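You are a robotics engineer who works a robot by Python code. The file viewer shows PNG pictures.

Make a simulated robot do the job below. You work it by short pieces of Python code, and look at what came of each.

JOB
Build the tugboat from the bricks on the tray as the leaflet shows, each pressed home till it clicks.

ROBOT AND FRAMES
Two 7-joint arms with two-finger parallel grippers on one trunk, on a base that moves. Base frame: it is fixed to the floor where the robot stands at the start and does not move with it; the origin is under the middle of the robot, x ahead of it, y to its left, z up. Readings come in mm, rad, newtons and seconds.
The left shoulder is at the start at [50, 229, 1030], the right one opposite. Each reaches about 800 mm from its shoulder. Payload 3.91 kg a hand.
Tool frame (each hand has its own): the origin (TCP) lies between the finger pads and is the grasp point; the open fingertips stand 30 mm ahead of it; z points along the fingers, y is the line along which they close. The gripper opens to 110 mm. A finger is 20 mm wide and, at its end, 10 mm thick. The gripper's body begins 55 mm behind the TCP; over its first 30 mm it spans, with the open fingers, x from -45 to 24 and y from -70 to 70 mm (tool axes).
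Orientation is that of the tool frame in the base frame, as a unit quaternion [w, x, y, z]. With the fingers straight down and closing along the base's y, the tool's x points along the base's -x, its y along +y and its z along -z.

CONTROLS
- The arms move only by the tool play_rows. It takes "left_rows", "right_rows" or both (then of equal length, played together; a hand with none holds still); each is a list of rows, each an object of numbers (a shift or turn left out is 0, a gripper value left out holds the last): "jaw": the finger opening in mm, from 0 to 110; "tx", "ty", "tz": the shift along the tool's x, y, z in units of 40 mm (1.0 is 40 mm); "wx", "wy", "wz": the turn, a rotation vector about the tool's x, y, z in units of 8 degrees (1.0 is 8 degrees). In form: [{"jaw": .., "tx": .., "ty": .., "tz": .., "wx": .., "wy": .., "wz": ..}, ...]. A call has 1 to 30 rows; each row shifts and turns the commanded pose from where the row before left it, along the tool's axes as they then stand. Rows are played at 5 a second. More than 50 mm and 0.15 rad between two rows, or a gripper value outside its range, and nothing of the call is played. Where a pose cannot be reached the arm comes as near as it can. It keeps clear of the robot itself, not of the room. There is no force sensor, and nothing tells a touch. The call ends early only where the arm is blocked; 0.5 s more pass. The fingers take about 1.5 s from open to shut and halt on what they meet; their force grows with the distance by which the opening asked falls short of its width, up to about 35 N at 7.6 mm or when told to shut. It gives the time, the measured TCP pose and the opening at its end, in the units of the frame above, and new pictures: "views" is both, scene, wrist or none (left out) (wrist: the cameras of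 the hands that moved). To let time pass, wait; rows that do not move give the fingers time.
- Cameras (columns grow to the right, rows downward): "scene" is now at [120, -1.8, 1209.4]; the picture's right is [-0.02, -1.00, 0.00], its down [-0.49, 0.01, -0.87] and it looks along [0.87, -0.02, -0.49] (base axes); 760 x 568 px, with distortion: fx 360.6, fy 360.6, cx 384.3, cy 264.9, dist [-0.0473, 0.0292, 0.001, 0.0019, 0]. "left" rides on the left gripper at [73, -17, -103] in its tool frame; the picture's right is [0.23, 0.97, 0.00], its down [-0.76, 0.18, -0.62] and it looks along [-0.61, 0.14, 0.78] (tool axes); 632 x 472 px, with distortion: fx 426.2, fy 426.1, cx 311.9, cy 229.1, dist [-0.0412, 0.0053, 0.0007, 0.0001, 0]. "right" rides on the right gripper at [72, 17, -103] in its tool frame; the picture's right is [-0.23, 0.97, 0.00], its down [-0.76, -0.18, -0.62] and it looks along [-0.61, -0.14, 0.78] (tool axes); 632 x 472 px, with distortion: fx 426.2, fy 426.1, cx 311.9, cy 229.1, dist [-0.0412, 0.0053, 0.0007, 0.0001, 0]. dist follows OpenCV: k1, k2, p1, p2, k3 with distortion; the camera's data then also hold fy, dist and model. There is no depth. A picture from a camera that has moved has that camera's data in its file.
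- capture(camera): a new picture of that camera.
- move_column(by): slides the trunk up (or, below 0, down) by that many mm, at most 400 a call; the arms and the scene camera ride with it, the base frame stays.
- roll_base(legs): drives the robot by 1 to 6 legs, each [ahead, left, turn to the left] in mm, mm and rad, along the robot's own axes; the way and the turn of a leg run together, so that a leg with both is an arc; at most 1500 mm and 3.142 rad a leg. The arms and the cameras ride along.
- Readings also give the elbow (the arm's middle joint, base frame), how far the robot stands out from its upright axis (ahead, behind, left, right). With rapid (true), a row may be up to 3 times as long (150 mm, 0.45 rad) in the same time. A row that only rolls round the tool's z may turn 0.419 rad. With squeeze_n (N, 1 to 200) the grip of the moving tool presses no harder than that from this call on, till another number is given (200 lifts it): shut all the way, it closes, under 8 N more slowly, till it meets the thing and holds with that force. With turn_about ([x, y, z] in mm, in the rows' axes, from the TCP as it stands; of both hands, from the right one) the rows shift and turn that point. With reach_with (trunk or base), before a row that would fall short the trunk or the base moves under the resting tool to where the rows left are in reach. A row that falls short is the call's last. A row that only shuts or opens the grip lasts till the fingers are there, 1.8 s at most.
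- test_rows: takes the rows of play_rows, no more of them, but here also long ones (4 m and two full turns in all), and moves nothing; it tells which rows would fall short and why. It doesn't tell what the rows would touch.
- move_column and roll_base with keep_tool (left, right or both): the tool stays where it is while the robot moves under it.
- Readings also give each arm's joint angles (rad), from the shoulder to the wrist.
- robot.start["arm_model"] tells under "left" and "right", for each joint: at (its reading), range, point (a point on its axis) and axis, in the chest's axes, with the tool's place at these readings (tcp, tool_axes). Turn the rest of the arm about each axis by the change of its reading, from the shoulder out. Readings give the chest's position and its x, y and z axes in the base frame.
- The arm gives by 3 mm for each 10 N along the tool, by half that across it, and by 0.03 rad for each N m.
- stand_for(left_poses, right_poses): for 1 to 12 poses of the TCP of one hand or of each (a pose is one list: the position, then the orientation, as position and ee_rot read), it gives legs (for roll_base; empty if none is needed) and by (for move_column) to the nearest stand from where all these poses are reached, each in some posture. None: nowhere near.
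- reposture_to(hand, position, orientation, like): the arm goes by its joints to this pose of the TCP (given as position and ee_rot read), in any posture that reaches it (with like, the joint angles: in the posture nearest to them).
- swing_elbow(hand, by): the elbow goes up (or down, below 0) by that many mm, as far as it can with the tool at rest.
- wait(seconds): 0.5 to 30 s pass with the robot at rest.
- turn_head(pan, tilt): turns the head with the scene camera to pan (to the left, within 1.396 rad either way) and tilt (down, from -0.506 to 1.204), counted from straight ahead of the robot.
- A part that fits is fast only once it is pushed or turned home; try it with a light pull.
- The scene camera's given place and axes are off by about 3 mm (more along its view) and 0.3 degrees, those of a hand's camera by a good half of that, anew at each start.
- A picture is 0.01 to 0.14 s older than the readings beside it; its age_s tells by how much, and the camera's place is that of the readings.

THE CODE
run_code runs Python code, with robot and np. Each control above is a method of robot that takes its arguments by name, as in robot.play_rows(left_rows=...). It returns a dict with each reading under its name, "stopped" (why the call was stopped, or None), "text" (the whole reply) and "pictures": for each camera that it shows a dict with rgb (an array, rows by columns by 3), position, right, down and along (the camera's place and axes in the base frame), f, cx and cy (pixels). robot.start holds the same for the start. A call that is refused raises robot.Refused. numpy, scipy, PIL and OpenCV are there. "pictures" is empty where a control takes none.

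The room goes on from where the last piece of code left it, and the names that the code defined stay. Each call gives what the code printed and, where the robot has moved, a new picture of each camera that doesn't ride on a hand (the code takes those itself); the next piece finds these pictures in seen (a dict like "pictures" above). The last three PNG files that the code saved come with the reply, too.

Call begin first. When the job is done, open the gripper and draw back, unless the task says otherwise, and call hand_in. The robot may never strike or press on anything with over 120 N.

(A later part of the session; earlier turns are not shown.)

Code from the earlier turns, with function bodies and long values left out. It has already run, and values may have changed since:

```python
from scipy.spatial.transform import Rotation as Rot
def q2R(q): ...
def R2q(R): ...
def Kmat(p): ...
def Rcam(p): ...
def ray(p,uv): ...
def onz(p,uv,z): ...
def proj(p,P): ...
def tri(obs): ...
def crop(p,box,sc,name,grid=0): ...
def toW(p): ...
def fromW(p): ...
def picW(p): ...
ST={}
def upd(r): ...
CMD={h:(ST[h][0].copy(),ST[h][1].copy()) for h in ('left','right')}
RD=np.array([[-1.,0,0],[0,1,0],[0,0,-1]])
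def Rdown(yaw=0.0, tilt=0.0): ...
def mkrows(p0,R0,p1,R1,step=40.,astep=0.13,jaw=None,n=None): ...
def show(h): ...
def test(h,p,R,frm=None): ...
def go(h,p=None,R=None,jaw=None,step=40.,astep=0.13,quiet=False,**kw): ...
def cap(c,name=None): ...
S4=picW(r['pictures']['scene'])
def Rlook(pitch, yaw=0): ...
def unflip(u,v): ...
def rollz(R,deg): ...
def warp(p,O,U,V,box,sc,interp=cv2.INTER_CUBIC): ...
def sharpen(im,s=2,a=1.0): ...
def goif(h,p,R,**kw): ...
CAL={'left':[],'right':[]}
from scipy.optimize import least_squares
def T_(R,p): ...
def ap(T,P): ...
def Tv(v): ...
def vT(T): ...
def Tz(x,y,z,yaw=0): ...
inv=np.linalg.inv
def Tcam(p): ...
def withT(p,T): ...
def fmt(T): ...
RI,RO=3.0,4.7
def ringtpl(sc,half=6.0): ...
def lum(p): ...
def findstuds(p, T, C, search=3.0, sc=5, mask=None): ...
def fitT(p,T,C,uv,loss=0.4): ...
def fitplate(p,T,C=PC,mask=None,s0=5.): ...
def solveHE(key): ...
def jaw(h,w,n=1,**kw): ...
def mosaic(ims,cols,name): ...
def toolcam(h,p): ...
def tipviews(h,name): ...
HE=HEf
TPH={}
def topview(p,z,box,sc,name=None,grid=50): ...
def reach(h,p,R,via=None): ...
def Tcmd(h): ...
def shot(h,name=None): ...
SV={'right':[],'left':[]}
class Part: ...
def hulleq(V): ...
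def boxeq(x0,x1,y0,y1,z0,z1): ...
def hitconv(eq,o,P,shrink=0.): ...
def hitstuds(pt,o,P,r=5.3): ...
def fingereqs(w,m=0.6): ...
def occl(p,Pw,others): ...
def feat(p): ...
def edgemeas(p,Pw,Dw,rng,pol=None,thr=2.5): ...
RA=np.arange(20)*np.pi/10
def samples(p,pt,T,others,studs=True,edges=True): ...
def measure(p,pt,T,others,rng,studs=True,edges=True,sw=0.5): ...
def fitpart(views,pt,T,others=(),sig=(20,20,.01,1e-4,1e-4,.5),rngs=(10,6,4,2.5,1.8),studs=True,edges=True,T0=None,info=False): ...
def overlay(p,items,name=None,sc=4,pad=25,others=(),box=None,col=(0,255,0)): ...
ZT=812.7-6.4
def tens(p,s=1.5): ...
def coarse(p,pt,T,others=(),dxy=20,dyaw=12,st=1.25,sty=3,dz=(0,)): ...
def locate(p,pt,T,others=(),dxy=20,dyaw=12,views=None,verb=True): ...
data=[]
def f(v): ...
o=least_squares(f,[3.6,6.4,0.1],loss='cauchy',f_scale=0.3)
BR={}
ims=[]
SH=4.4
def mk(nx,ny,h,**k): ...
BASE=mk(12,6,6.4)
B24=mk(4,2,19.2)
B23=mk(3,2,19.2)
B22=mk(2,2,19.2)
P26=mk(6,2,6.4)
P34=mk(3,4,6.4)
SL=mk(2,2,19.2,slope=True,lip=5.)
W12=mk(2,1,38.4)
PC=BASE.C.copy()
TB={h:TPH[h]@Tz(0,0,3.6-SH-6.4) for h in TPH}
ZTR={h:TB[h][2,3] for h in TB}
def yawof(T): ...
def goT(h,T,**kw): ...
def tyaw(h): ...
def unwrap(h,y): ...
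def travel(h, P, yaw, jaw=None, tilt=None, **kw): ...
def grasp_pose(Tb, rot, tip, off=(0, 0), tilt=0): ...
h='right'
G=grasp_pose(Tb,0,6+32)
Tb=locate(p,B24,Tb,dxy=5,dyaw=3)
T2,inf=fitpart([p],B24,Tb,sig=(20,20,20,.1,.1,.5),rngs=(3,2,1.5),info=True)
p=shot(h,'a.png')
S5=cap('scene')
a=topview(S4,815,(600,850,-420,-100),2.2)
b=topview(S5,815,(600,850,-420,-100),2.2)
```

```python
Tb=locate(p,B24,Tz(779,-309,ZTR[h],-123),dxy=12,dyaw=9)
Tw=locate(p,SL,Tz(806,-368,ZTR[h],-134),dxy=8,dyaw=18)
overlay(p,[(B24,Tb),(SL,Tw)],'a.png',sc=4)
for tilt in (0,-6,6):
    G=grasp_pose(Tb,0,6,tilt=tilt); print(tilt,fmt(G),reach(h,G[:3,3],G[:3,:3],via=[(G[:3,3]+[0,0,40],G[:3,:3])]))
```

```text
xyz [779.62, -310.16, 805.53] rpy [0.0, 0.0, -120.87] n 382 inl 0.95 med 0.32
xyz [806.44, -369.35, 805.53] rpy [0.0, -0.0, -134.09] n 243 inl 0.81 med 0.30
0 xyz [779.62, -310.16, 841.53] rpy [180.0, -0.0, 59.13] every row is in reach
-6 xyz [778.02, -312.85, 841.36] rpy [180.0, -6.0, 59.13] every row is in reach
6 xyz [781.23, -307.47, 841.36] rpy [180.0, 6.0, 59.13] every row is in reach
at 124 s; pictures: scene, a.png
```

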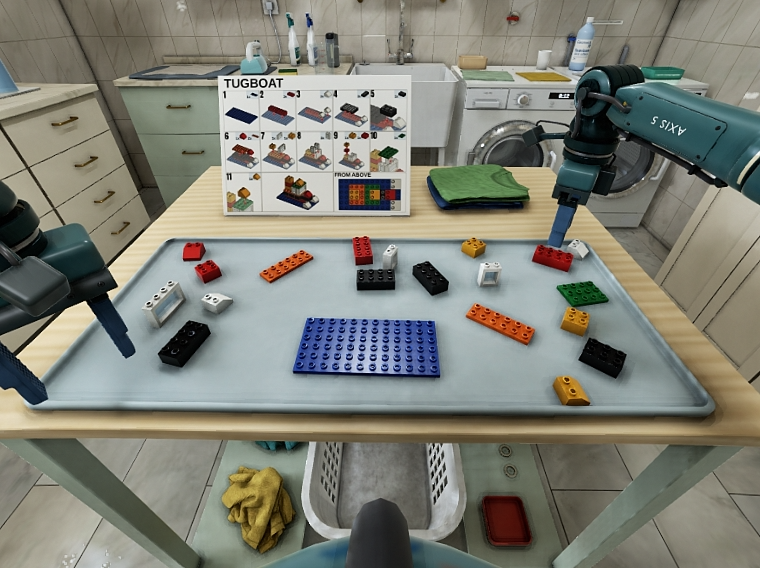

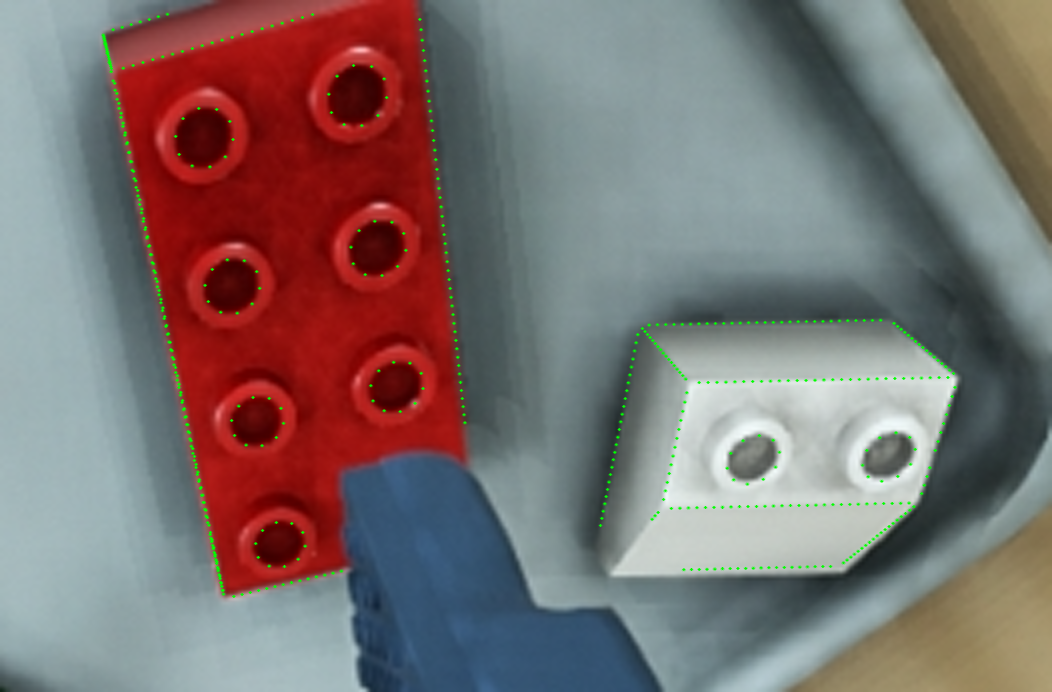

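```python
SL=mk(2,2,19.2,slope=True,lip=6.4)
G=grasp_pose(Tb,0,6)
go(h,G[:3,3]+[0,0,70],G[:3,:3],jaw=46,step=15)
go(h,G[:3,3]+[0,0,28],G[:3,:3],step=12)
p=shot(h); Tb1,inf=fitpart([p],B24,coarse(p,B24,Tb,dxy=6,dyaw=3),rngs=(4,3,2,1.5),info=True); print(fmt(Tb1),inf['n'],inf['inl'])
T2,inf2=fitpart([p],B24,Tb1,sig=(20,20,20,.1,.1,.5),rngs=(3,2,1.5),info=True); print(fmt(T2),inf2['inl'])
a=overlay(p,[(B24,Tb1)],sc=2,box=(100,0,540,330))
if inf['n']>250 and inf['inl']>0.7:
    Tb=Tb1; G=grasp_pose(Tb,0,6)
    go(h,G[:3,3]+[0,0,28],G[:3,:3]); goT(h,G,step=7)
    p=shot(h); T2,inf2=fitpart([p],B24,Tb,sig=(20,20,20,.1,.1,.5),rngs=(5,3,2,1.5),info=True); print(fmt(T2),inf2['inl'])
    print('in tool',fmt(inv(p['cmd'])@T2@T_(RD,[0,0,0])))
    b=overlay(p,[(B24,T2)],sc=2,box=(100,0,540,330)); mosaic([a,b],2,'a.png')
```

```text
right p [ 777.8 -311.3  912. ] err [-1.9 -1.1  0.5] rerr(deg) [ 0.36  0.28 -0.23] w 45.9 j [ 1.69  0.36 -1.62  0.45 -1.51  1.68 -0.94] t 125.2
right p [ 779.5 -310.2  869.5] err [-0.1 -0.  -0. ] rerr(deg) [ 0.11  0.23 -0.38] w 45.9 j [ 1.62  0.38 -1.62  0.5  -1.52  1.6  -0.91] t 126.5
xyz [778.82, -309.48, 805.53] rpy [0.0, 0.0, -120.62] 471 0.8174097664543525
xyz [778.64, -309.77, 804.65] rpy [0.91, -0.21, -120.5] 0.9576271186440678
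right p [ 777.7 -310.6  868.7] err [-1.2 -1.1 -0.8] rerr(deg) [ 0.11  0.23 -0.11] w 45.9 j [ 1.62  0.39 -1.62  0.52 -1.52  1.6  -0.91] t 127.0
right p [ 779.2 -310.7  838.8] err [ 0.4 -1.3 -2.7] rerr(deg) [ 0.2   0.3  -0.11] w 45.9 j [ 1.58  0.39 -1.62  0.52 -1.52  1.55 -0.9 ] t 128.1
xyz [778.69, -309.74, 805.46] rpy [0.95, -0.16, -120.72] 0.9122055674518201
in tool xyz [-0.3, 0.02, 36.07] rpy [-0.95, -0.16, 0.1]
at 128 s; pictures: scene, a.png
```

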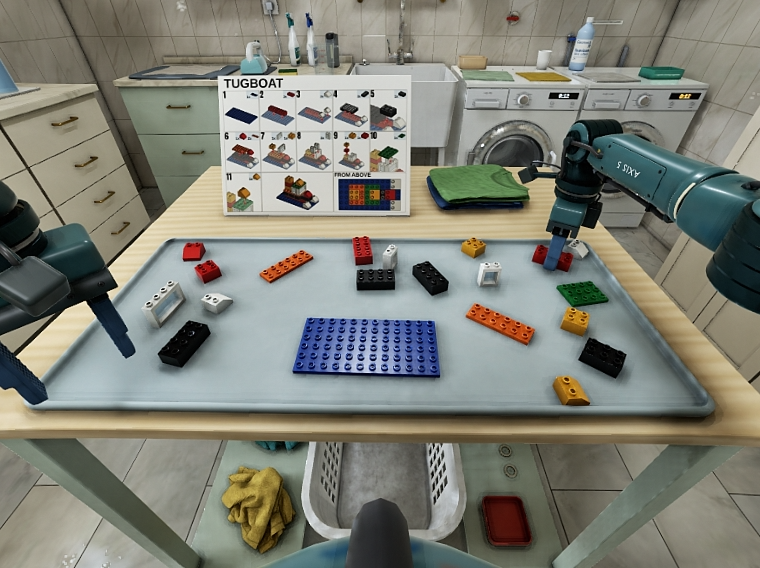

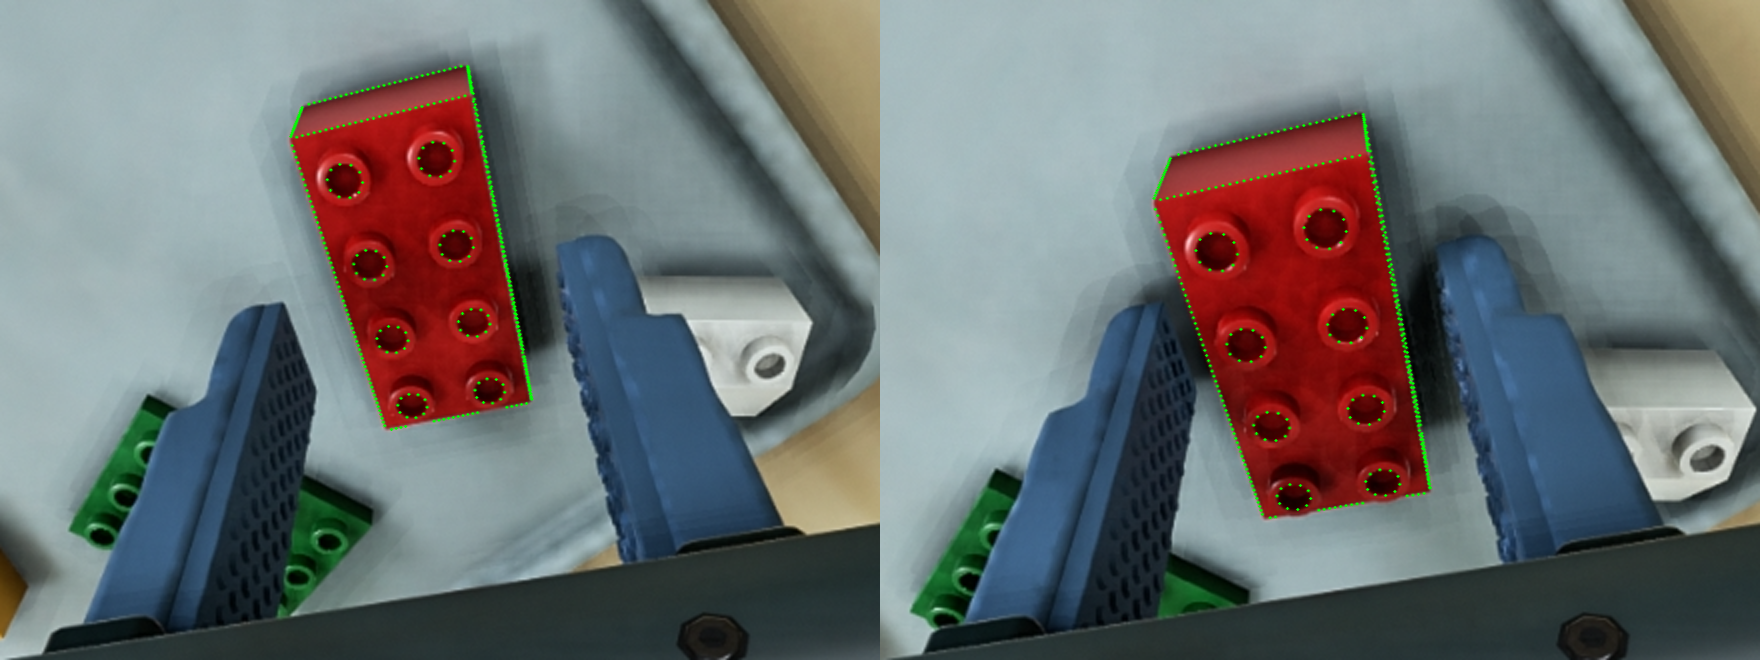

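```python
lib3=r'''
from scipy.spatial import cKDTree
def samples(p,pt,T,others,studs=True,edges=True):
    o=ap(inv(T),[p['position']])[0]; out=[]
    if edges:
        k=~hitconv(pt.eq,o,pt.P,0.03)
        idx=np.where(k)[0]; uv=proj(p,ap(T,pt.P[idx]))
        front=(pt.eq[:,:3]@o+pt.eq[:,3])>0
        on=np.abs(pt.P[idx]@pt.eq[:,:3].T+pt.eq[:,3])<1e-3
        nf=(on&front).sum(1); k[idx[nf==0]]=False
        for a,b in cKDTree(uv).query_pairs(3.5):
            if pt.I[idx[a]]!=pt.I[idx[b]] and nf[a]>0 and nf[b]>0:
                for c in (a,b):
                    if nf[c]>1: k[idx[c]]=False
        k&=~hitstuds(pt,o,pt.P)&~occl(p,ap(T,pt.P),others)
        out.append((pt.P[k],pt.D[k],None))
    if studs:
        rad=np.c_[np.cos(RA),np.sin(RA),0*RA]; tan=np.c_[-np.sin(RA),np.cos(RA),0*RA]
        P=(pt.C[:,None]+rad*RI).reshape(-1,3); D=np.tile(tan,(len(pt.C),1)); N=np.tile(rad,(len(pt.C),1))
        k=~occl(p,ap(T,P),others); k=np.repeat(k.reshape(-1,20).mean(1)>0.9,20)&k
        out.append((P[k],D[k],N[k]))
    return out
TRD=T_(RD,[0,0,0])
def intool(p,pt,X,others=(),sig=(3,3,3,.03,.03,.03),rngs=(4,3,2,1.5),verb=True):
    # X: brick pose in the tool frame
    Tt=Tcam(p)@inv(HE[p['h']])
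    T,inf=fitpart([p],pt,Tt@X,others,sig=sig,rngs=rngs,info=True); X=inv(Tt)@T
    if verb: print('in hand',fmt(TRD@X),'n',inf['n'],'inl %.2f'%inf['inl'])
    return X
'''
open('lib3.py','w').write(lib3); exec(lib3)
X=intool(p,B24,inv(p['cmd'])@Tb)
print(jaw(h,0))
p=shot(h); X=intool(p,B24,X); a=overlay(p,[(B24,p['cmd']@X)],sc=2,box=(100,0,540,330))
go(h,CMD[h][0]+[0,0,30],step=10); go(h,CMD[h][0]+[-40,10,50],step=20)
p=shot(h); X=intool(p,B24,X); b=overlay(p,[(B24,p['cmd']@X)],sc=2,box=(100,0,540,330)); mosaic([a,b],2,'a.png')
```

```text
in hand xyz [0.27, 0.03, -36.0] rpy [0.87, -0.18, -0.06] n 387 inl 0.93
31.0
in hand xyz [0.35, 0.06, -35.98] rpy [0.77, -0.15, -0.04] n 310 inl 0.95
right p [ 779.2 -310.   870.3] err [ 0.3 -0.5 -1.2] rerr(deg) [ 0.2   0.3  -0.11] w 31.0 j [ 1.63  0.39 -1.62  0.51 -1.52  1.61 -0.91] t 129.9
right p [ 738.2 -299.9  920.3] err [-0.6 -0.4 -1.2] rerr(deg) [ 0.02  0.16 -0.11] w 31.0 j [ 1.75  0.58 -1.65  0.92 -1.46  1.67 -0.69] t 131.2
in hand xyz [0.52, -0.16, -36.18] rpy [0.28, -0.34, -0.02] n 309 inl 0.91
at 131 s; pictures: scene, a.png
```

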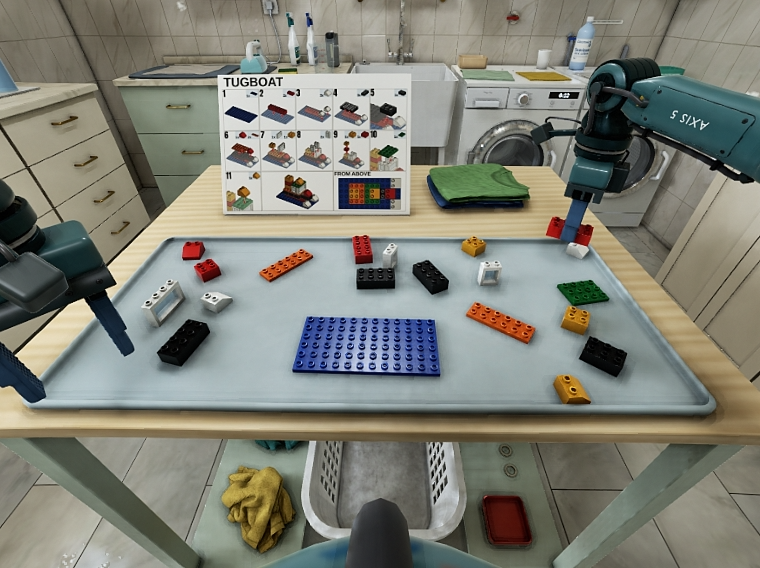

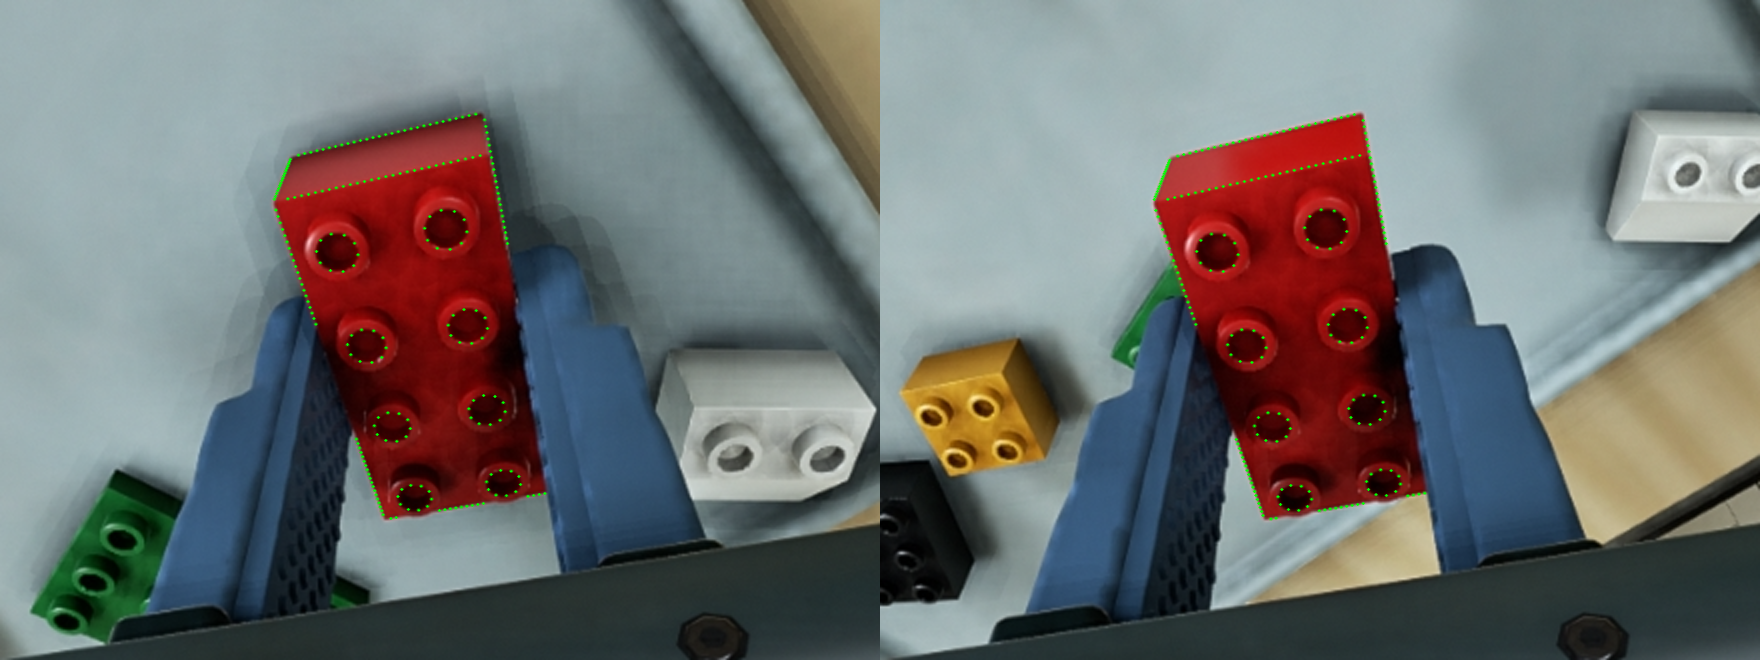

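```python
lib4=r'''
def slot(i0,j0,pt,z): return Tz((i0+pt.nx/2-6)*16,(j0+pt.ny/2-3)*16,z)
def fitworld(p,T,held=(),first=4.,verb=True,model=None):
    model=MODEL if model is None else model
    T0=T.copy(); v=np.zeros(6); sig=np.array([10,10,10,.02,.02,.05])
    ring=np.c_[5.2*np.cos(RA[::2]),5.2*np.sin(RA[::2]),0*RA[::2]]
    for rnd,(se,rng) in enumerate(((first,None),(1.5,3),(1.0,1.8))):
        T=T0@Tv(v); items=[(pt,T@X) for pt,X in model]
        P=(PC[:,None]+ring).reshape(-1,3)
        vis=~occl(p,ap(T,P),items[1:]+list(held)).reshape(len(PC),-1).any(1)
        C=PC[vis]; o=findstuds(p,T,C,se) if len(C) else np.zeros((0,5)); k=o[:,2]>0.45; C=C[k]; uv=o[k,:2]
        Ms=[]
        if rng or len(C)<6:
            for m,(pt,X) in enumerate(model):
                M=measure(p,pt,T@X,[it for q,it in enumerate(items) if q!=m]+list(held),rng or 5,studs=m>0)
                Ms.append((ap(X,M[0]),M[1],M[2],M[3]))
        M=[np.concatenate([m[i] for m in Ms]) for i in range(4)] if Ms else [np.zeros((0,3)),np.zeros((0,2)),np.zeros((0,2)),np.zeros(0)]
        def res(v):
            TT=T0@Tv(v)
            return np.r_[(proj(p,ap(TT,C))-uv).ravel(),((proj(p,ap(TT,M[0]))-M[1])*M[2]).sum(1)]
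        w0=np.r_[np.full(2*len(C),1/0.2**2),M[3]/0.9**2]
        for it in range(6):
            r=res(v); c=0.4 if (it>2 or rnd>0) else 3.; w=w0/(1+(r/c)**2)
            J=np.stack([(res(v+np.eye(6)[k]*e)-r)/e for k,e in enumerate([1e-3]*3+[1e-5]*3)],1)
            A=J.T@(J*w[:,None])+np.diag(1/sig**2); v=v-np.linalg.solve(A,J.T@(w*r)+v/sig**2)
    r=res(v); T=T0@Tv(v); n=2*len(C)
    if verb: print('world',fmt(T),'studs',len(C),'rms %.2f'%(r[:n].std() if n else 0),'edges',len(r)-n,'inl %.2f'%np.mean(np.abs(r[n:])<0.7))
    return T
HOLD={}
def look(h,tgt=None,name=None,refit=True,sig=(1,.3,1,.004,.02,.004),verb=True,sc=2.5,box=(60,0,580,330)):
    # gives the error of the held brick against its target slot, in the slot's axes
    p=shot(h); held=[]
    if h in HOLD: pt,X=HOLD[h]; held=[(pt,p['cmd']@X)]
    T=fitworld(p,TB[h],held,verb=verb); p['TB']=T; items=[(q,T@Y) for q,Y in MODEL]; E=None
    if h in HOLD:
        if refit: X=intool(p,pt,X,items,sig=sig,rngs=(3,2,1.5),verb=verb)
        p['X']=X; items.append((pt,p['cmd']@X))
        if tgt is not None: E=inv(T@tgt)@p['cmd']@X; print('brick vs slot',fmt(E))
    p['E']=E; p['items']=items
    if name: overlay(p,items,name,sc=sc,box=box)
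    return p
'''
open('lib4.py','w').write(lib4); exec(lib4)
MODEL=[(BASE,np.eye(4))]
X=TRD@Tz(0.4,0,-36.05); HOLD[h]=(B24,X)
tgt=slot(6,2,B24,6.4)
G=TB[h]@tgt@Tz(0,0,15)@inv(X); print(fmt(G))
travel(h,[G[0,3],G[1,3],925],-91.75)
goT(h,G,step=15)
p=look(h,tgt,'a.png')
```

```text
xyz [577.66, -10.23, 862.98] rpy [-180.0, 0.0, 88.25]
right p [574.7 -11.6 923.4] err [-2.9 -1.4 -1.6] rerr(deg) [ 0.14  0.18 -0.08] w 31.0 j [ 1.77  0.29 -1.57  1.6  -1.38  1.62 -0.22] t 133.5
right p [576.2 -11.5 861. ] err [-1.5 -1.2 -2. ] rerr(deg) [ 0.23  0.11 -0.09] w 31.0 j [ 1.67  0.29 -1.64  1.62 -1.48  1.53 -0.21] t 134.9
world xyz [579.14, 21.57, 805.86] rpy [0.06, -0.23, -91.62] studs 9 rms 0.10 edges 167 inl 1.00
in hand xyz [0.15, -0.06, -35.7] rpy [0.27, -0.18, -0.08] n 310 inl 0.93
brick vs slot xyz [0.07, -0.61, 14.89] rpy [0.21, 0.05, -0.2]
at 135 s; pictures: scene, a.png
```

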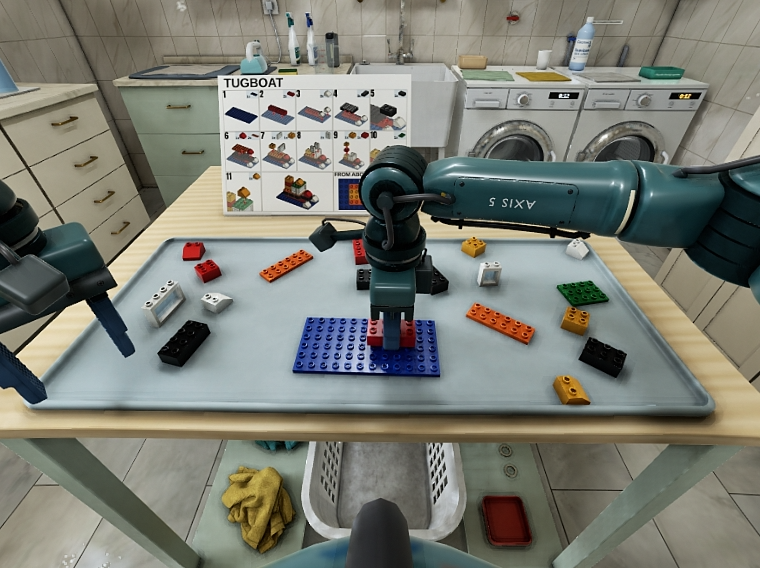

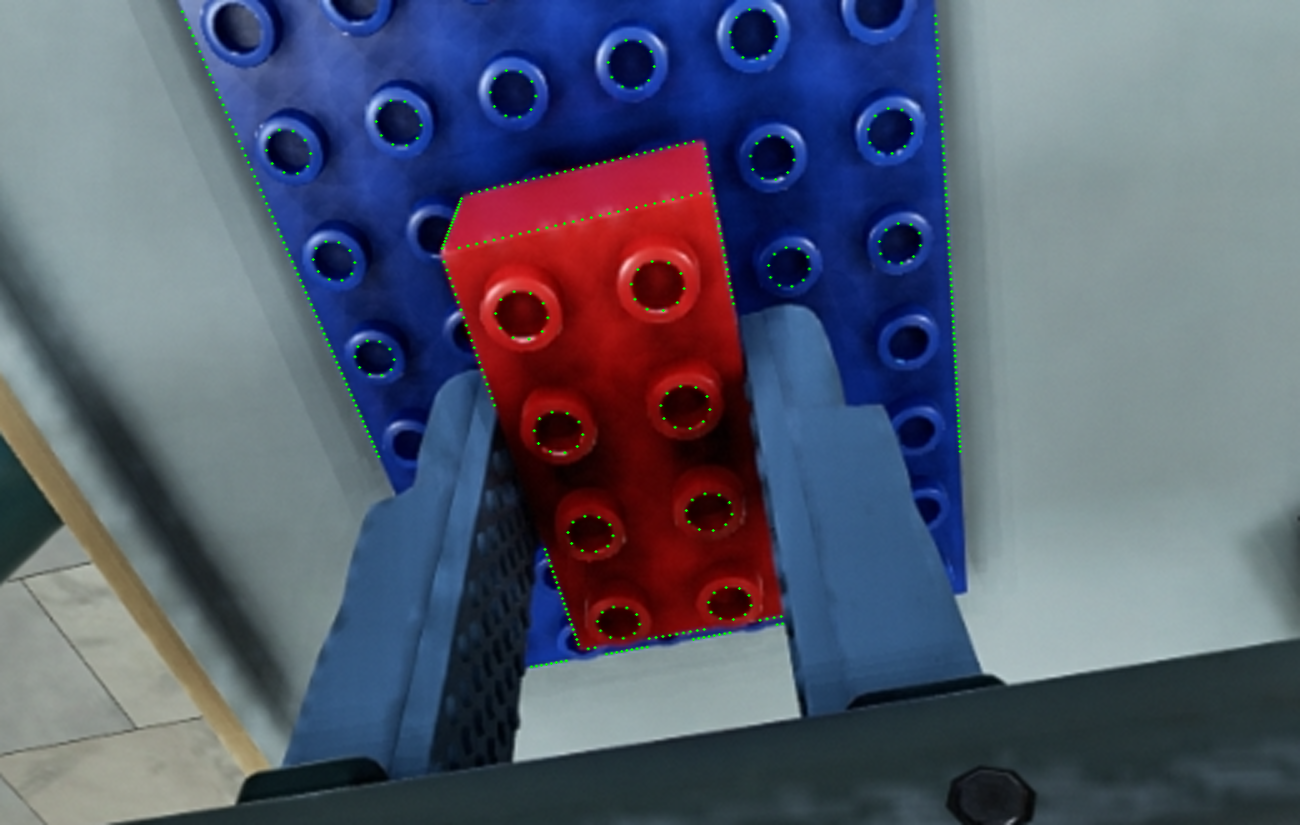

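```python
def servo(h,tgt,z,p,off=(0,0),tol=0.25,n=4,rot=True,step=5):
    for k in range(n):
        E=p['E']
        if k>0 and np.hypot(E[0,3]-off[0],E[1,3]-off[1])<tol and abs(E[2,3]-z)<0.5 and abs(yawof(E))<0.3: break
        X=p['X']; Xy=X
        G=p['TB']@tgt@Tz(off[0],off[1],z)@inv(X)
        # keep the tool upright in the command frame, correct only yaw
        R=Rdown(np.degrees(np.arctan2(-G[1,0],-G[0,0]))) if rot else CMD[h][1]
        pb=(p['TB']@tgt@Tz(off[0],off[1],z))[:3,3]
        go(h,pb-R@X[:3,3],R,step=step,quiet=True)
        p=look(h,tgt,verb=False)
    return p
def down(h,dz,step=1.,xy=(0,0)):
    ok=go(h,CMD[h][0]+[xy[0],xy[1],-dz],step=step,quiet=True); return ok
p=servo(h,tgt,6.5,p)
zc=CMD[h][0][2]-p['E'][2,3]
for k in range(4):
    down(h,1.5); print('cmd height %.2f'%(CMD[h][0][2]-zc),end=' '); p=look(h,tgt,verb=False); print('     X',fmt(TRD@p['X']))
overlay(p,p['items'],'a.png',sc=2.5,box=(60,0,580,330));
```

```text
brick vs slot xyz [-0.83, -0.27, 6.28] rpy [0.07, -0.12, -0.19]
brick vs slot xyz [0.33, 0.58, 6.87] rpy [0.18, -0.6, 0.33]
brick vs slot xyz [0.51, -0.47, 6.76] rpy [0.2, -0.6, -0.11]
brick vs slot xyz [0.54, -0.51, 6.72] rpy [0.19, -0.62, -0.19]
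cmd height 5.22 brick vs slot xyz [-0.3, 0.71, 4.56] rpy [0.13, -0.65, -0.2]
     X xyz [0.18, -0.05, -35.61] rpy [0.27, -0.32, -0.06]
cmd height 3.72 brick vs slot xyz [-0.46, 0.68, 4.23] rpy [0.14, -0.59, -0.18]
     X xyz [0.18, -0.05, -35.61] rpy [0.27, -0.33, -0.06]
cmd height 2.22 brick vs slot xyz [-0.46, 0.68, 4.18] rpy [0.11, -0.47, -0.19]
     X xyz [0.18, -0.05, -35.6] rpy [0.26, -0.34, -0.05]
cmd height 0.72 brick vs slot xyz [-0.47, 0.68, 4.2] rpy [0.12, -0.49, -0.18]
     X xyz [0.18, -0.05, -35.6] rpy [0.27, -0.33, -0.05]
at 140 s; pictures: scene, a.png
```

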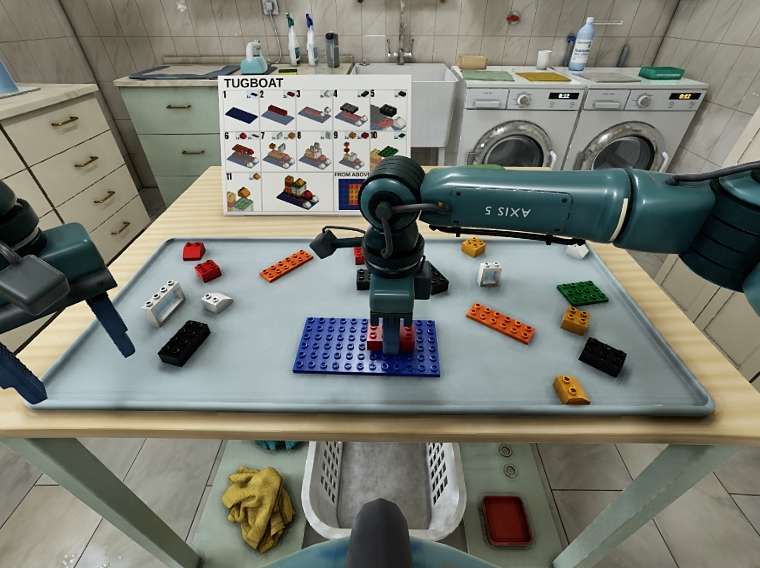

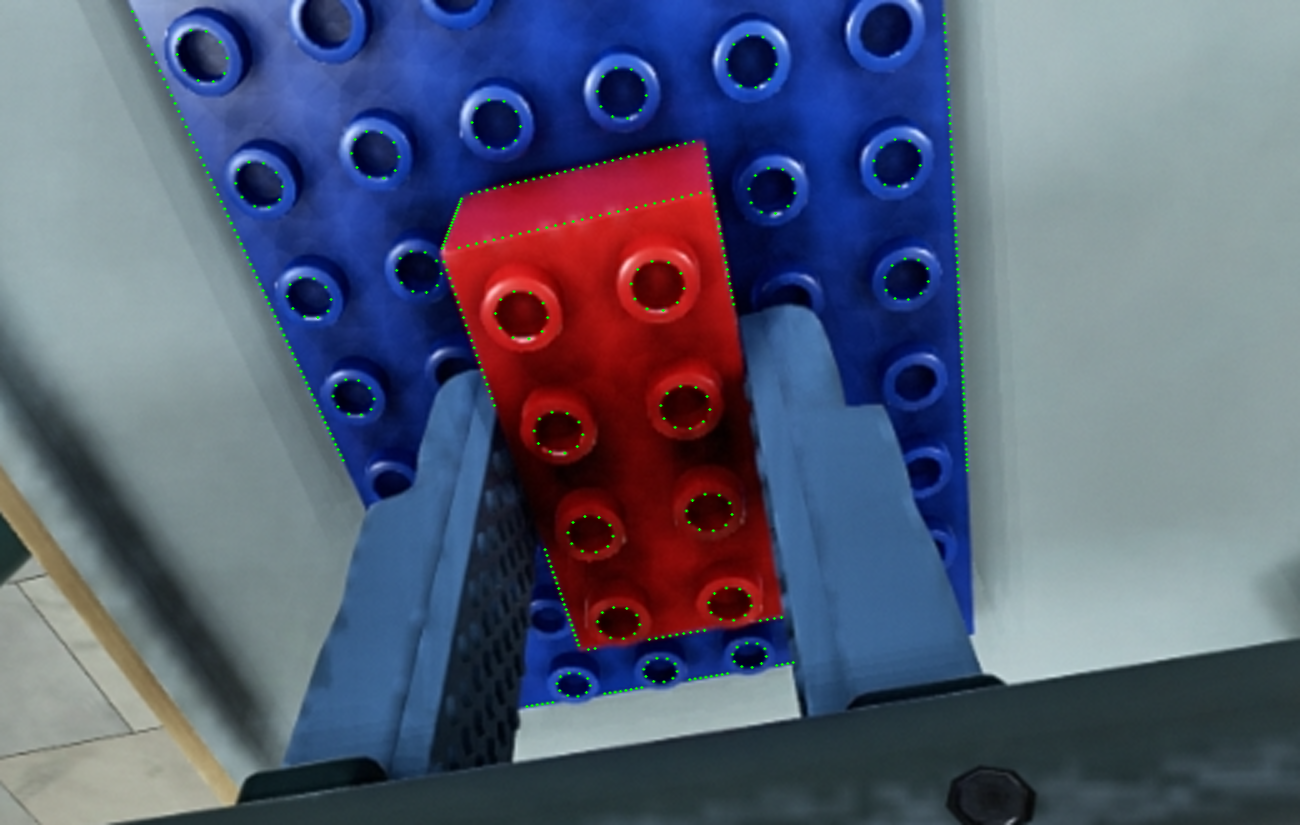

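```python
for k in range(3):
    down(h,1.5); print('cmd height %.2f'%(CMD[h][0][2]-zc),end=' '); p=look(h,tgt,verb=False); print('     X',fmt(TRD@p['X'])); show(h)
    if p['E'][2,3]<1: break
```

```text
cmd height -0.78 brick vs slot xyz [-0.47, 0.68, 4.17] rpy [0.06, -0.48, -0.17]
     X xyz [0.18, -0.05, -35.61] rpy [0.26, -0.32, -0.05]
right p [577.7  -9.9 851.6] err [-0.8  0.3  4.9] rerr(deg) [-0.02  0.16 -0.1 ] w 31.0 j [ 1.65  0.28 -1.65  1.61 -1.49  1.52 -0.21] t 140.0
cmd height -2.28 brick vs slot xyz [-0.48, 0.68, 4.16] rpy [0.04, -0.46, -0.17]
     X xyz [0.19, -0.06, -35.62] rpy [0.26, -0.32, -0.06]
right p [577.7  -9.9 851.6] err [-0.8  0.3  6.4] rerr(deg) [-0.02  0.16 -0.1 ] w 31.0 j [ 1.65  0.28 -1.65  1.61 -1.49  1.52 -0.21] t 140.6
cmd height -3.78 brick vs slot xyz [-0.48, 0.68, 4.17] rpy [0.06, -0.47, -0.17]
     X xyz [0.18, -0.06, -35.62] rpy [0.26, -0.32, -0.06]
right p [577.7  -9.9 851.6] err [-0.8  0.3  7.9] rerr(deg) [-0.02  0.16 -0.1 ] w 31.0 j [ 1.65  0.28 -1.65  1.61 -1.49  1.52 -0.22] t 141.1
at 141 s; pictures: scene
```

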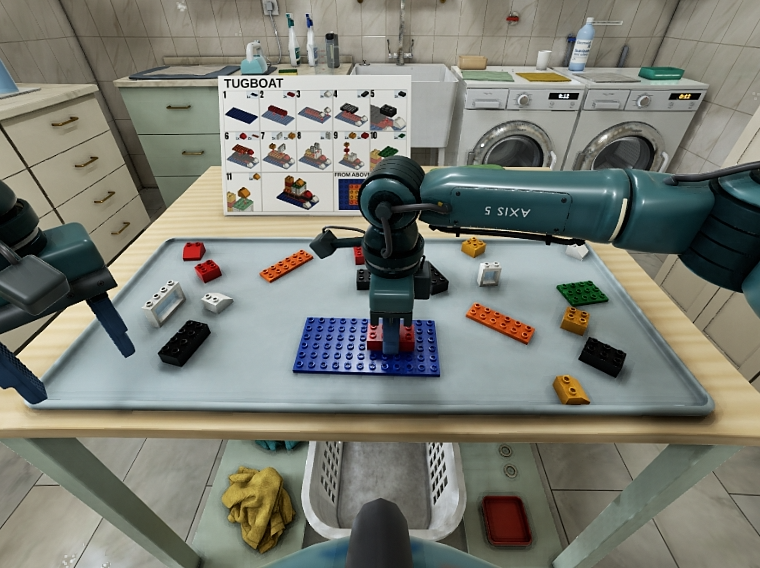

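```python
down(h,-6.3,step=2); print('cmd height %.2f'%(CMD[h][0][2]-zc),end=' '); p=look(h,tgt,verb=False)
for k in range(5):
    E=p['E']
    if E[2,3]<3.5: break
    d=-(p['TB']@tgt)[:3,:3]@np.array([E[0,3],E[1,3],0])
    down(h,0,xy=d[:2]); print('nudge',d.round(2),end=' '); p=look(h,tgt,verb=False); print('    plate',fmt(p['TB']))
```

```text
cmd height 2.52 brick vs slot xyz [-0.48, 0.68, 4.15] rpy [0.06, -0.45, -0.18]
nudge [-0.7  -0.46 -0.  ] brick vs slot xyz [-0.48, 0.68, 4.13] rpy [0.08, -0.44, -0.19]
    plate xyz [577.83, 20.7, 803.9] rpy [0.18, 0.11, -91.43]
nudge [-0.69 -0.46 -0.  ] brick vs slot xyz [-0.48, 0.37, 4.09] rpy [0.22, -0.34, 0.32]
    plate xyz [577.71, 20.2, 803.9] rpy [0.04, 0.01, -91.94]
nudge [-0.38 -0.46 -0.  ] brick vs slot xyz [-0.44, 0.44, 4.04] rpy [0.21, -0.42, 0.17]
    plate xyz [577.16, 19.79, 803.98] rpy [0.04, 0.08, -91.78]
nudge [-0.45 -0.43 -0.  ] brick vs slot xyz [-0.46, 0.38, 4.08] rpy [0.28, -0.37, 0.28]
    plate xyz [576.82, 19.34, 803.91] rpy [-0.02, 0.03, -91.9]
nudge [-0.4  -0.44 -0.  ] brick vs slot xyz [0.31, -0.02, 3.49] rpy [0.28, -0.26, 0.03]
    plate xyz [576.72, 19.64, 804.46] rpy [-0.02, -0.06, -91.66]
at 144 s; pictures: scene
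```

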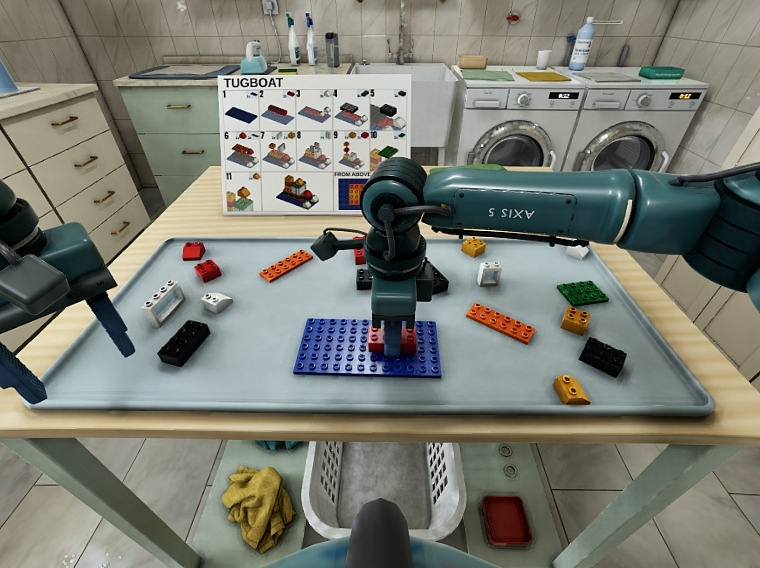

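```python
for k in range(7):
    down(h,1.5); print('cmd height %.2f'%(CMD[h][0][2]-zc),end=' '); p=look(h,tgt,verb=False); print('     X',fmt(TRD@p['X']),' plate',fmt(p['TB']))
    if p['E'][2,3]<0.4: break
overlay(p,p['items'],'a.png',sc=2.5,box=(60,0,580,330));
```

```text
cmd height 1.02 brick vs slot xyz [0.32, -0.02, 3.27] rpy [0.28, -0.34, 0.03]
     X xyz [0.19, -0.06, -35.62] rpy [0.25, -0.34, -0.06]  plate xyz [576.71, 19.65, 803.2] rpy [-0.03, -0.0, -91.66]
cmd height -0.48 brick vs slot xyz [0.33, -0.01, 3.12] rpy [0.34, -0.27, 0.04]
     X xyz [0.2, -0.06, -35.62] rpy [0.24, -0.34, -0.06]  plate xyz [576.69, 19.64, 801.82] rpy [-0.1, -0.07, -91.68]
cmd height -1.98 brick vs slot xyz [0.32, -0.01, 3.1] rpy [0.37, -0.36, 0.04]
     X xyz [0.19, -0.06, -35.62] rpy [0.25, -0.35, -0.06]  plate xyz [576.69, 19.65, 800.38] rpy [-0.12, 0.01, -91.67]
cmd height -3.48 brick vs slot xyz [0.32, 0.01, 2.95] rpy [0.41, -0.35, 0.05]
     X xyz [0.19, -0.06, -35.63] rpy [0.26, -0.33, -0.05]  plate xyz [576.67, 19.66, 799.03] rpy [-0.15, 0.02, -91.68]
cmd height -4.98 brick vs slot xyz [0.31, -0.0, 2.84] rpy [0.44, -0.3, 0.03]
     X xyz [0.19, -0.06, -35.62] rpy [0.25, -0.33, -0.06]  plate xyz [576.66, 19.64, 797.62] rpy [-0.19, -0.03, -91.67]
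cmd height -6.48 brick vs slot xyz [0.3, -0.0, 2.59] rpy [0.52, -0.27, 0.03]
     X xyz [0.19, -0.07, -35.61] rpy [0.25, -0.32, -0.06]  plate xyz [576.65, 19.63, 796.36] rpy [-0.27, -0.05, -91.66]
cmd height -7.98 brick vs slot xyz [0.37, -0.03, 0.04] rpy [0.49, -0.24, 0.04]
     X xyz [0.25, -0.1, -35.72] rpy [0.24, -0.34, -0.07]  plate xyz [576.67, 19.63, 797.27] rpy [-0.25, -0.11, -91.67]
at 148 s; pictures: scene, a.png
```

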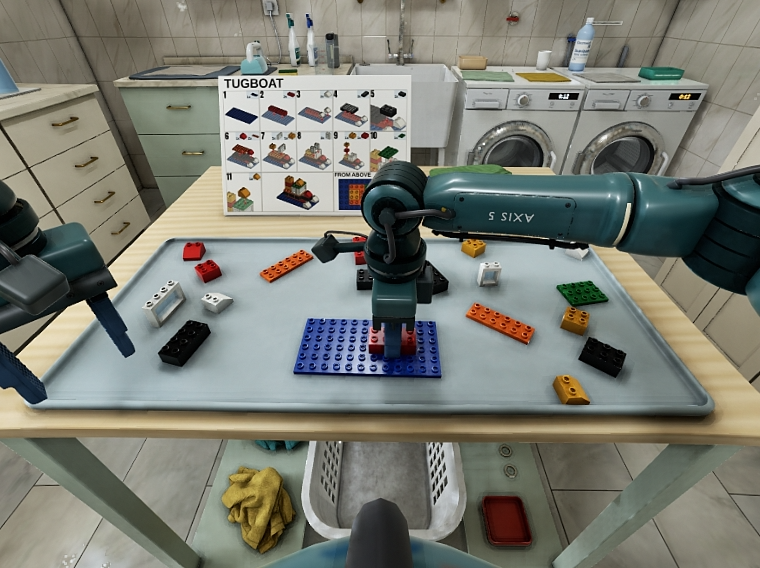

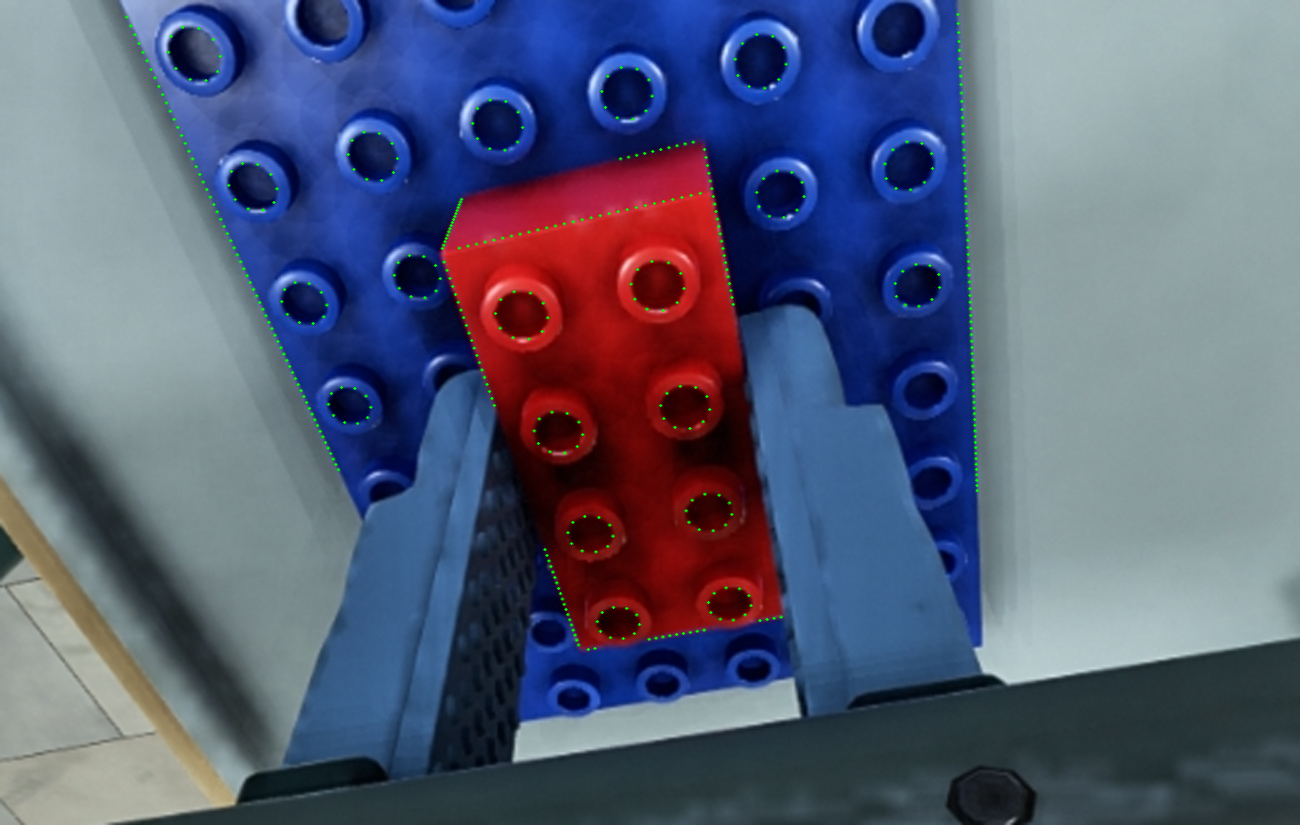

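```python
down(h,-8,step=2); print('cmd height %.2f'%(CMD[h][0][2]-zc),end=' '); p=look(h,tgt,verb=False); print('   plate',fmt(p['TB']))
down(h,-2.5,step=1); print('cmd height %.2f'%(CMD[h][0][2]-zc),end=' '); p=look(h,tgt,verb=False); print('   plate',fmt(p['TB']))
down(h,3.0,step=1); p=look(h,tgt,verb=False); print('   plate',fmt(p['TB']))
def release(h,tgt,w,up=35,pt=None):
    pt=pt or HOLD[h][0]
    jaw(h,w); HOLD.pop(h,None)
    go(h,CMD[h][0]+[0,0,10],step=5,quiet=True); go(h,CMD[h][0]+[0,0,up-10],step=12,quiet=True)
    return pt
def check(h,pt,tgt,name=None,upd_=True,sc=2.5):
    p=shot(h); T=fitworld(p,TB[h],[(pt,TB[h]@tgt)])
    items=[(q,T@Y) for q,Y in MODEL]
    Tn,inf=fitpart([p],pt,T@tgt@Tz(0,0,1),items,sig=(1,1,4,.03,.03,.01),rngs=(5,3,2,1.5),info=True)
    E=inv(T@tgt)@Tn; print('placed vs slot',fmt(E),'n',inf['n'],'inl %.2f'%inf['inl'])
    if name: overlay(p,items+[(pt,T@tgt)],name,sc=sc,box=(60,0,580,330))
    if upd_: setTB(h,T)
    p['TB']=T; p['E']=E
    return p
def setTB(h,T):
    old=TB[h]; new=Tz(T[0,3],T[1,3],old[2,3],yawof(T)); D=new@inv(old)
    for k in TB: TB[k]=D@TB[k]
release(h,tgt,42)
p=check(h,B24,tgt,'a.png')
```

```text
cmd height 0.02 brick vs slot xyz [0.34, -0.09, 0.0] rpy [0.33, -0.22, 0.06]
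   plate xyz [576.67, 19.64, 805.32] rpy [-0.22, -0.07, -91.67]
cmd height 2.52 brick vs slot xyz [0.35, -0.09, -0.02] rpy [0.3, -0.23, 0.07]
   plate xyz [576.67, 19.64, 807.83] rpy [-0.21, -0.07, -91.67]
brick vs slot xyz [0.39, -0.13, -0.07] rpy [0.2, -0.26, 0.08]
   plate xyz [576.69, 19.64, 804.83] rpy [-0.15, -0.08, -91.68]
world xyz [577.74, 17.97, 804.24] rpy [0.71, 0.07, -90.66] studs 0 rms 0.00 edges 122 inl 0.67
placed vs slot xyz [-1.01, -0.33, 3.87] rpy [1.13, 0.5, -0.47] n 211 inl 0.57
at 153 s; pictures: scene, a.png
```

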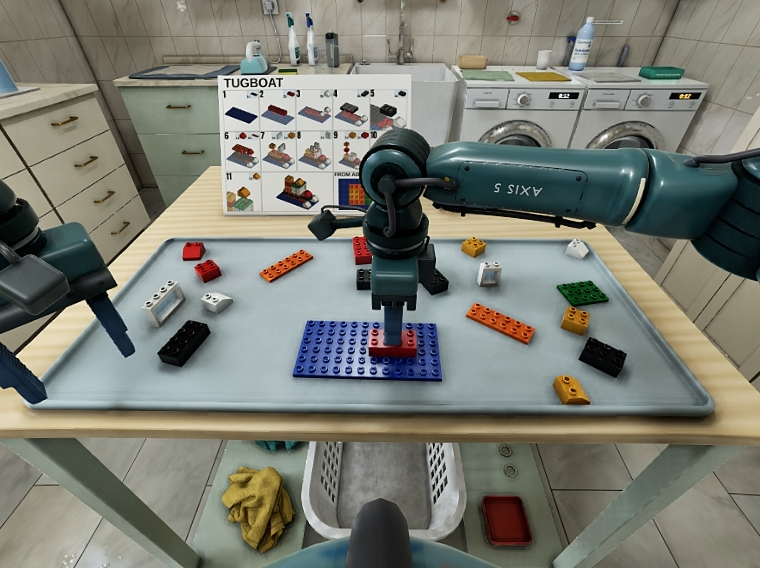

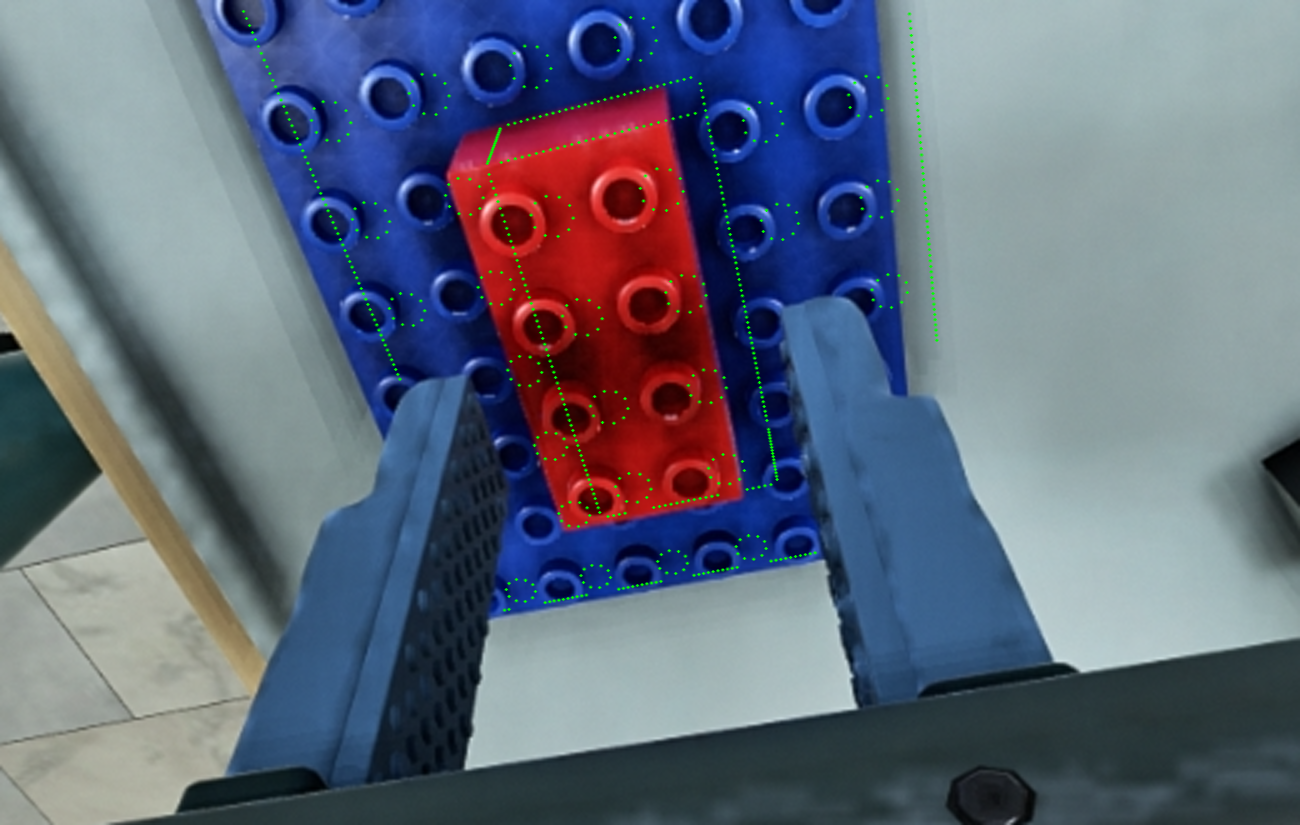

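```python
_fitworld=fitworld
def preshift(p,T,held=(),R=9.):
    items=[(pt,T@X) for pt,X in MODEL]
    vis=~occl(p,ap(T,PC),items[1:]+list(held)); C=PC[vis]
    if len(C)==0: return T
    o=findstuds(p,T,C,R,sc=3); k=o[:,2]>0.4; d=o[k,3:5]
    if len(d)<3: return T
    cnt=(np.linalg.norm(d[:,None]-d[None],axis=2)<1.2).sum(1); b=d[cnt.argmax()]
    if cnt.max()<3: return T
    m=d[np.linalg.norm(d-b,axis=1)<1.2].mean(0)
    return T@Tz(m[0],m[1],0)
def fitworld(p,T,held=(),verb=True):
    return _fitworld(p,preshift(p,T,held,R=7.5),held,first=3.,verb=verb)
p=check(h,B24,tgt,'a.png')
MODEL.append((B24,tgt))
# touch test on the base studs, at the stern
G=TB[h]@Tz(-48,0,6.4+SH+5)@T_(Rdown(0),[0,0,0])@Tz(0,0,-30)
go(h,[G[0,3],G[1,3],CMD[h][0][2]],jaw=10,quiet=True); goT(h,G,step=8,quiet=True)
for k in range(8):
    p=shot(h); T=fitworld(p,TB[h],verb=False); tip=ap(inv(T)@p['cmd'],[[0,0,30]])[0]
    print('tip above plate top %.2f'%(tip[2]-6.4),'plate',fmt(T))
    if T[2,3]<TB[h][2,3]-2.2: break
    down(h,1.2)
go(h,CMD[h][0]+[0,0,50],step=10)
```

```text
world xyz [572.43, 19.19, 807.54] rpy [-0.07, -0.17, -91.75] studs 13 rms 0.10 edges 168 inl 1.00
placed vs slot xyz [0.33, -0.11, -0.03] rpy [0.19, -0.25, 0.14] n 370 inl 0.94
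tip above plate top 7.84 plate xyz [572.04, 20.0, 807.18] rpy [0.04, -0.11, -91.87]
tip above plate top 6.87 plate xyz [572.14, 20.01, 806.96] rpy [0.03, -0.12, -91.87]
tip above plate top 5.78 plate xyz [572.15, 20.02, 806.83] rpy [0.05, -0.11, -91.86]
tip above plate top 5.59 plate xyz [572.12, 19.98, 805.85] rpy [-0.03, -0.13, -91.86]
tip above plate top 5.58 plate xyz [572.09, 19.98, 804.66] rpy [-0.07, -0.14, -91.87]
tip above plate top 5.58 plate xyz [572.09, 19.98, 803.46] rpy [-0.08, -0.13, -91.87]
tip above plate top 5.58 plate xyz [572.08, 19.98, 802.27] rpy [-0.09, -0.14, -91.87]
right p [572.4  66.  892. ] err [-1.5 -1.2 -2.1] rerr(deg) [0.07 0.09 0.17] w 9.3 j [ 1.71  0.04 -1.59  1.41 -1.43  1.58 -0.18] t 159.6
at 160 s; pictures: scene, a.png
```

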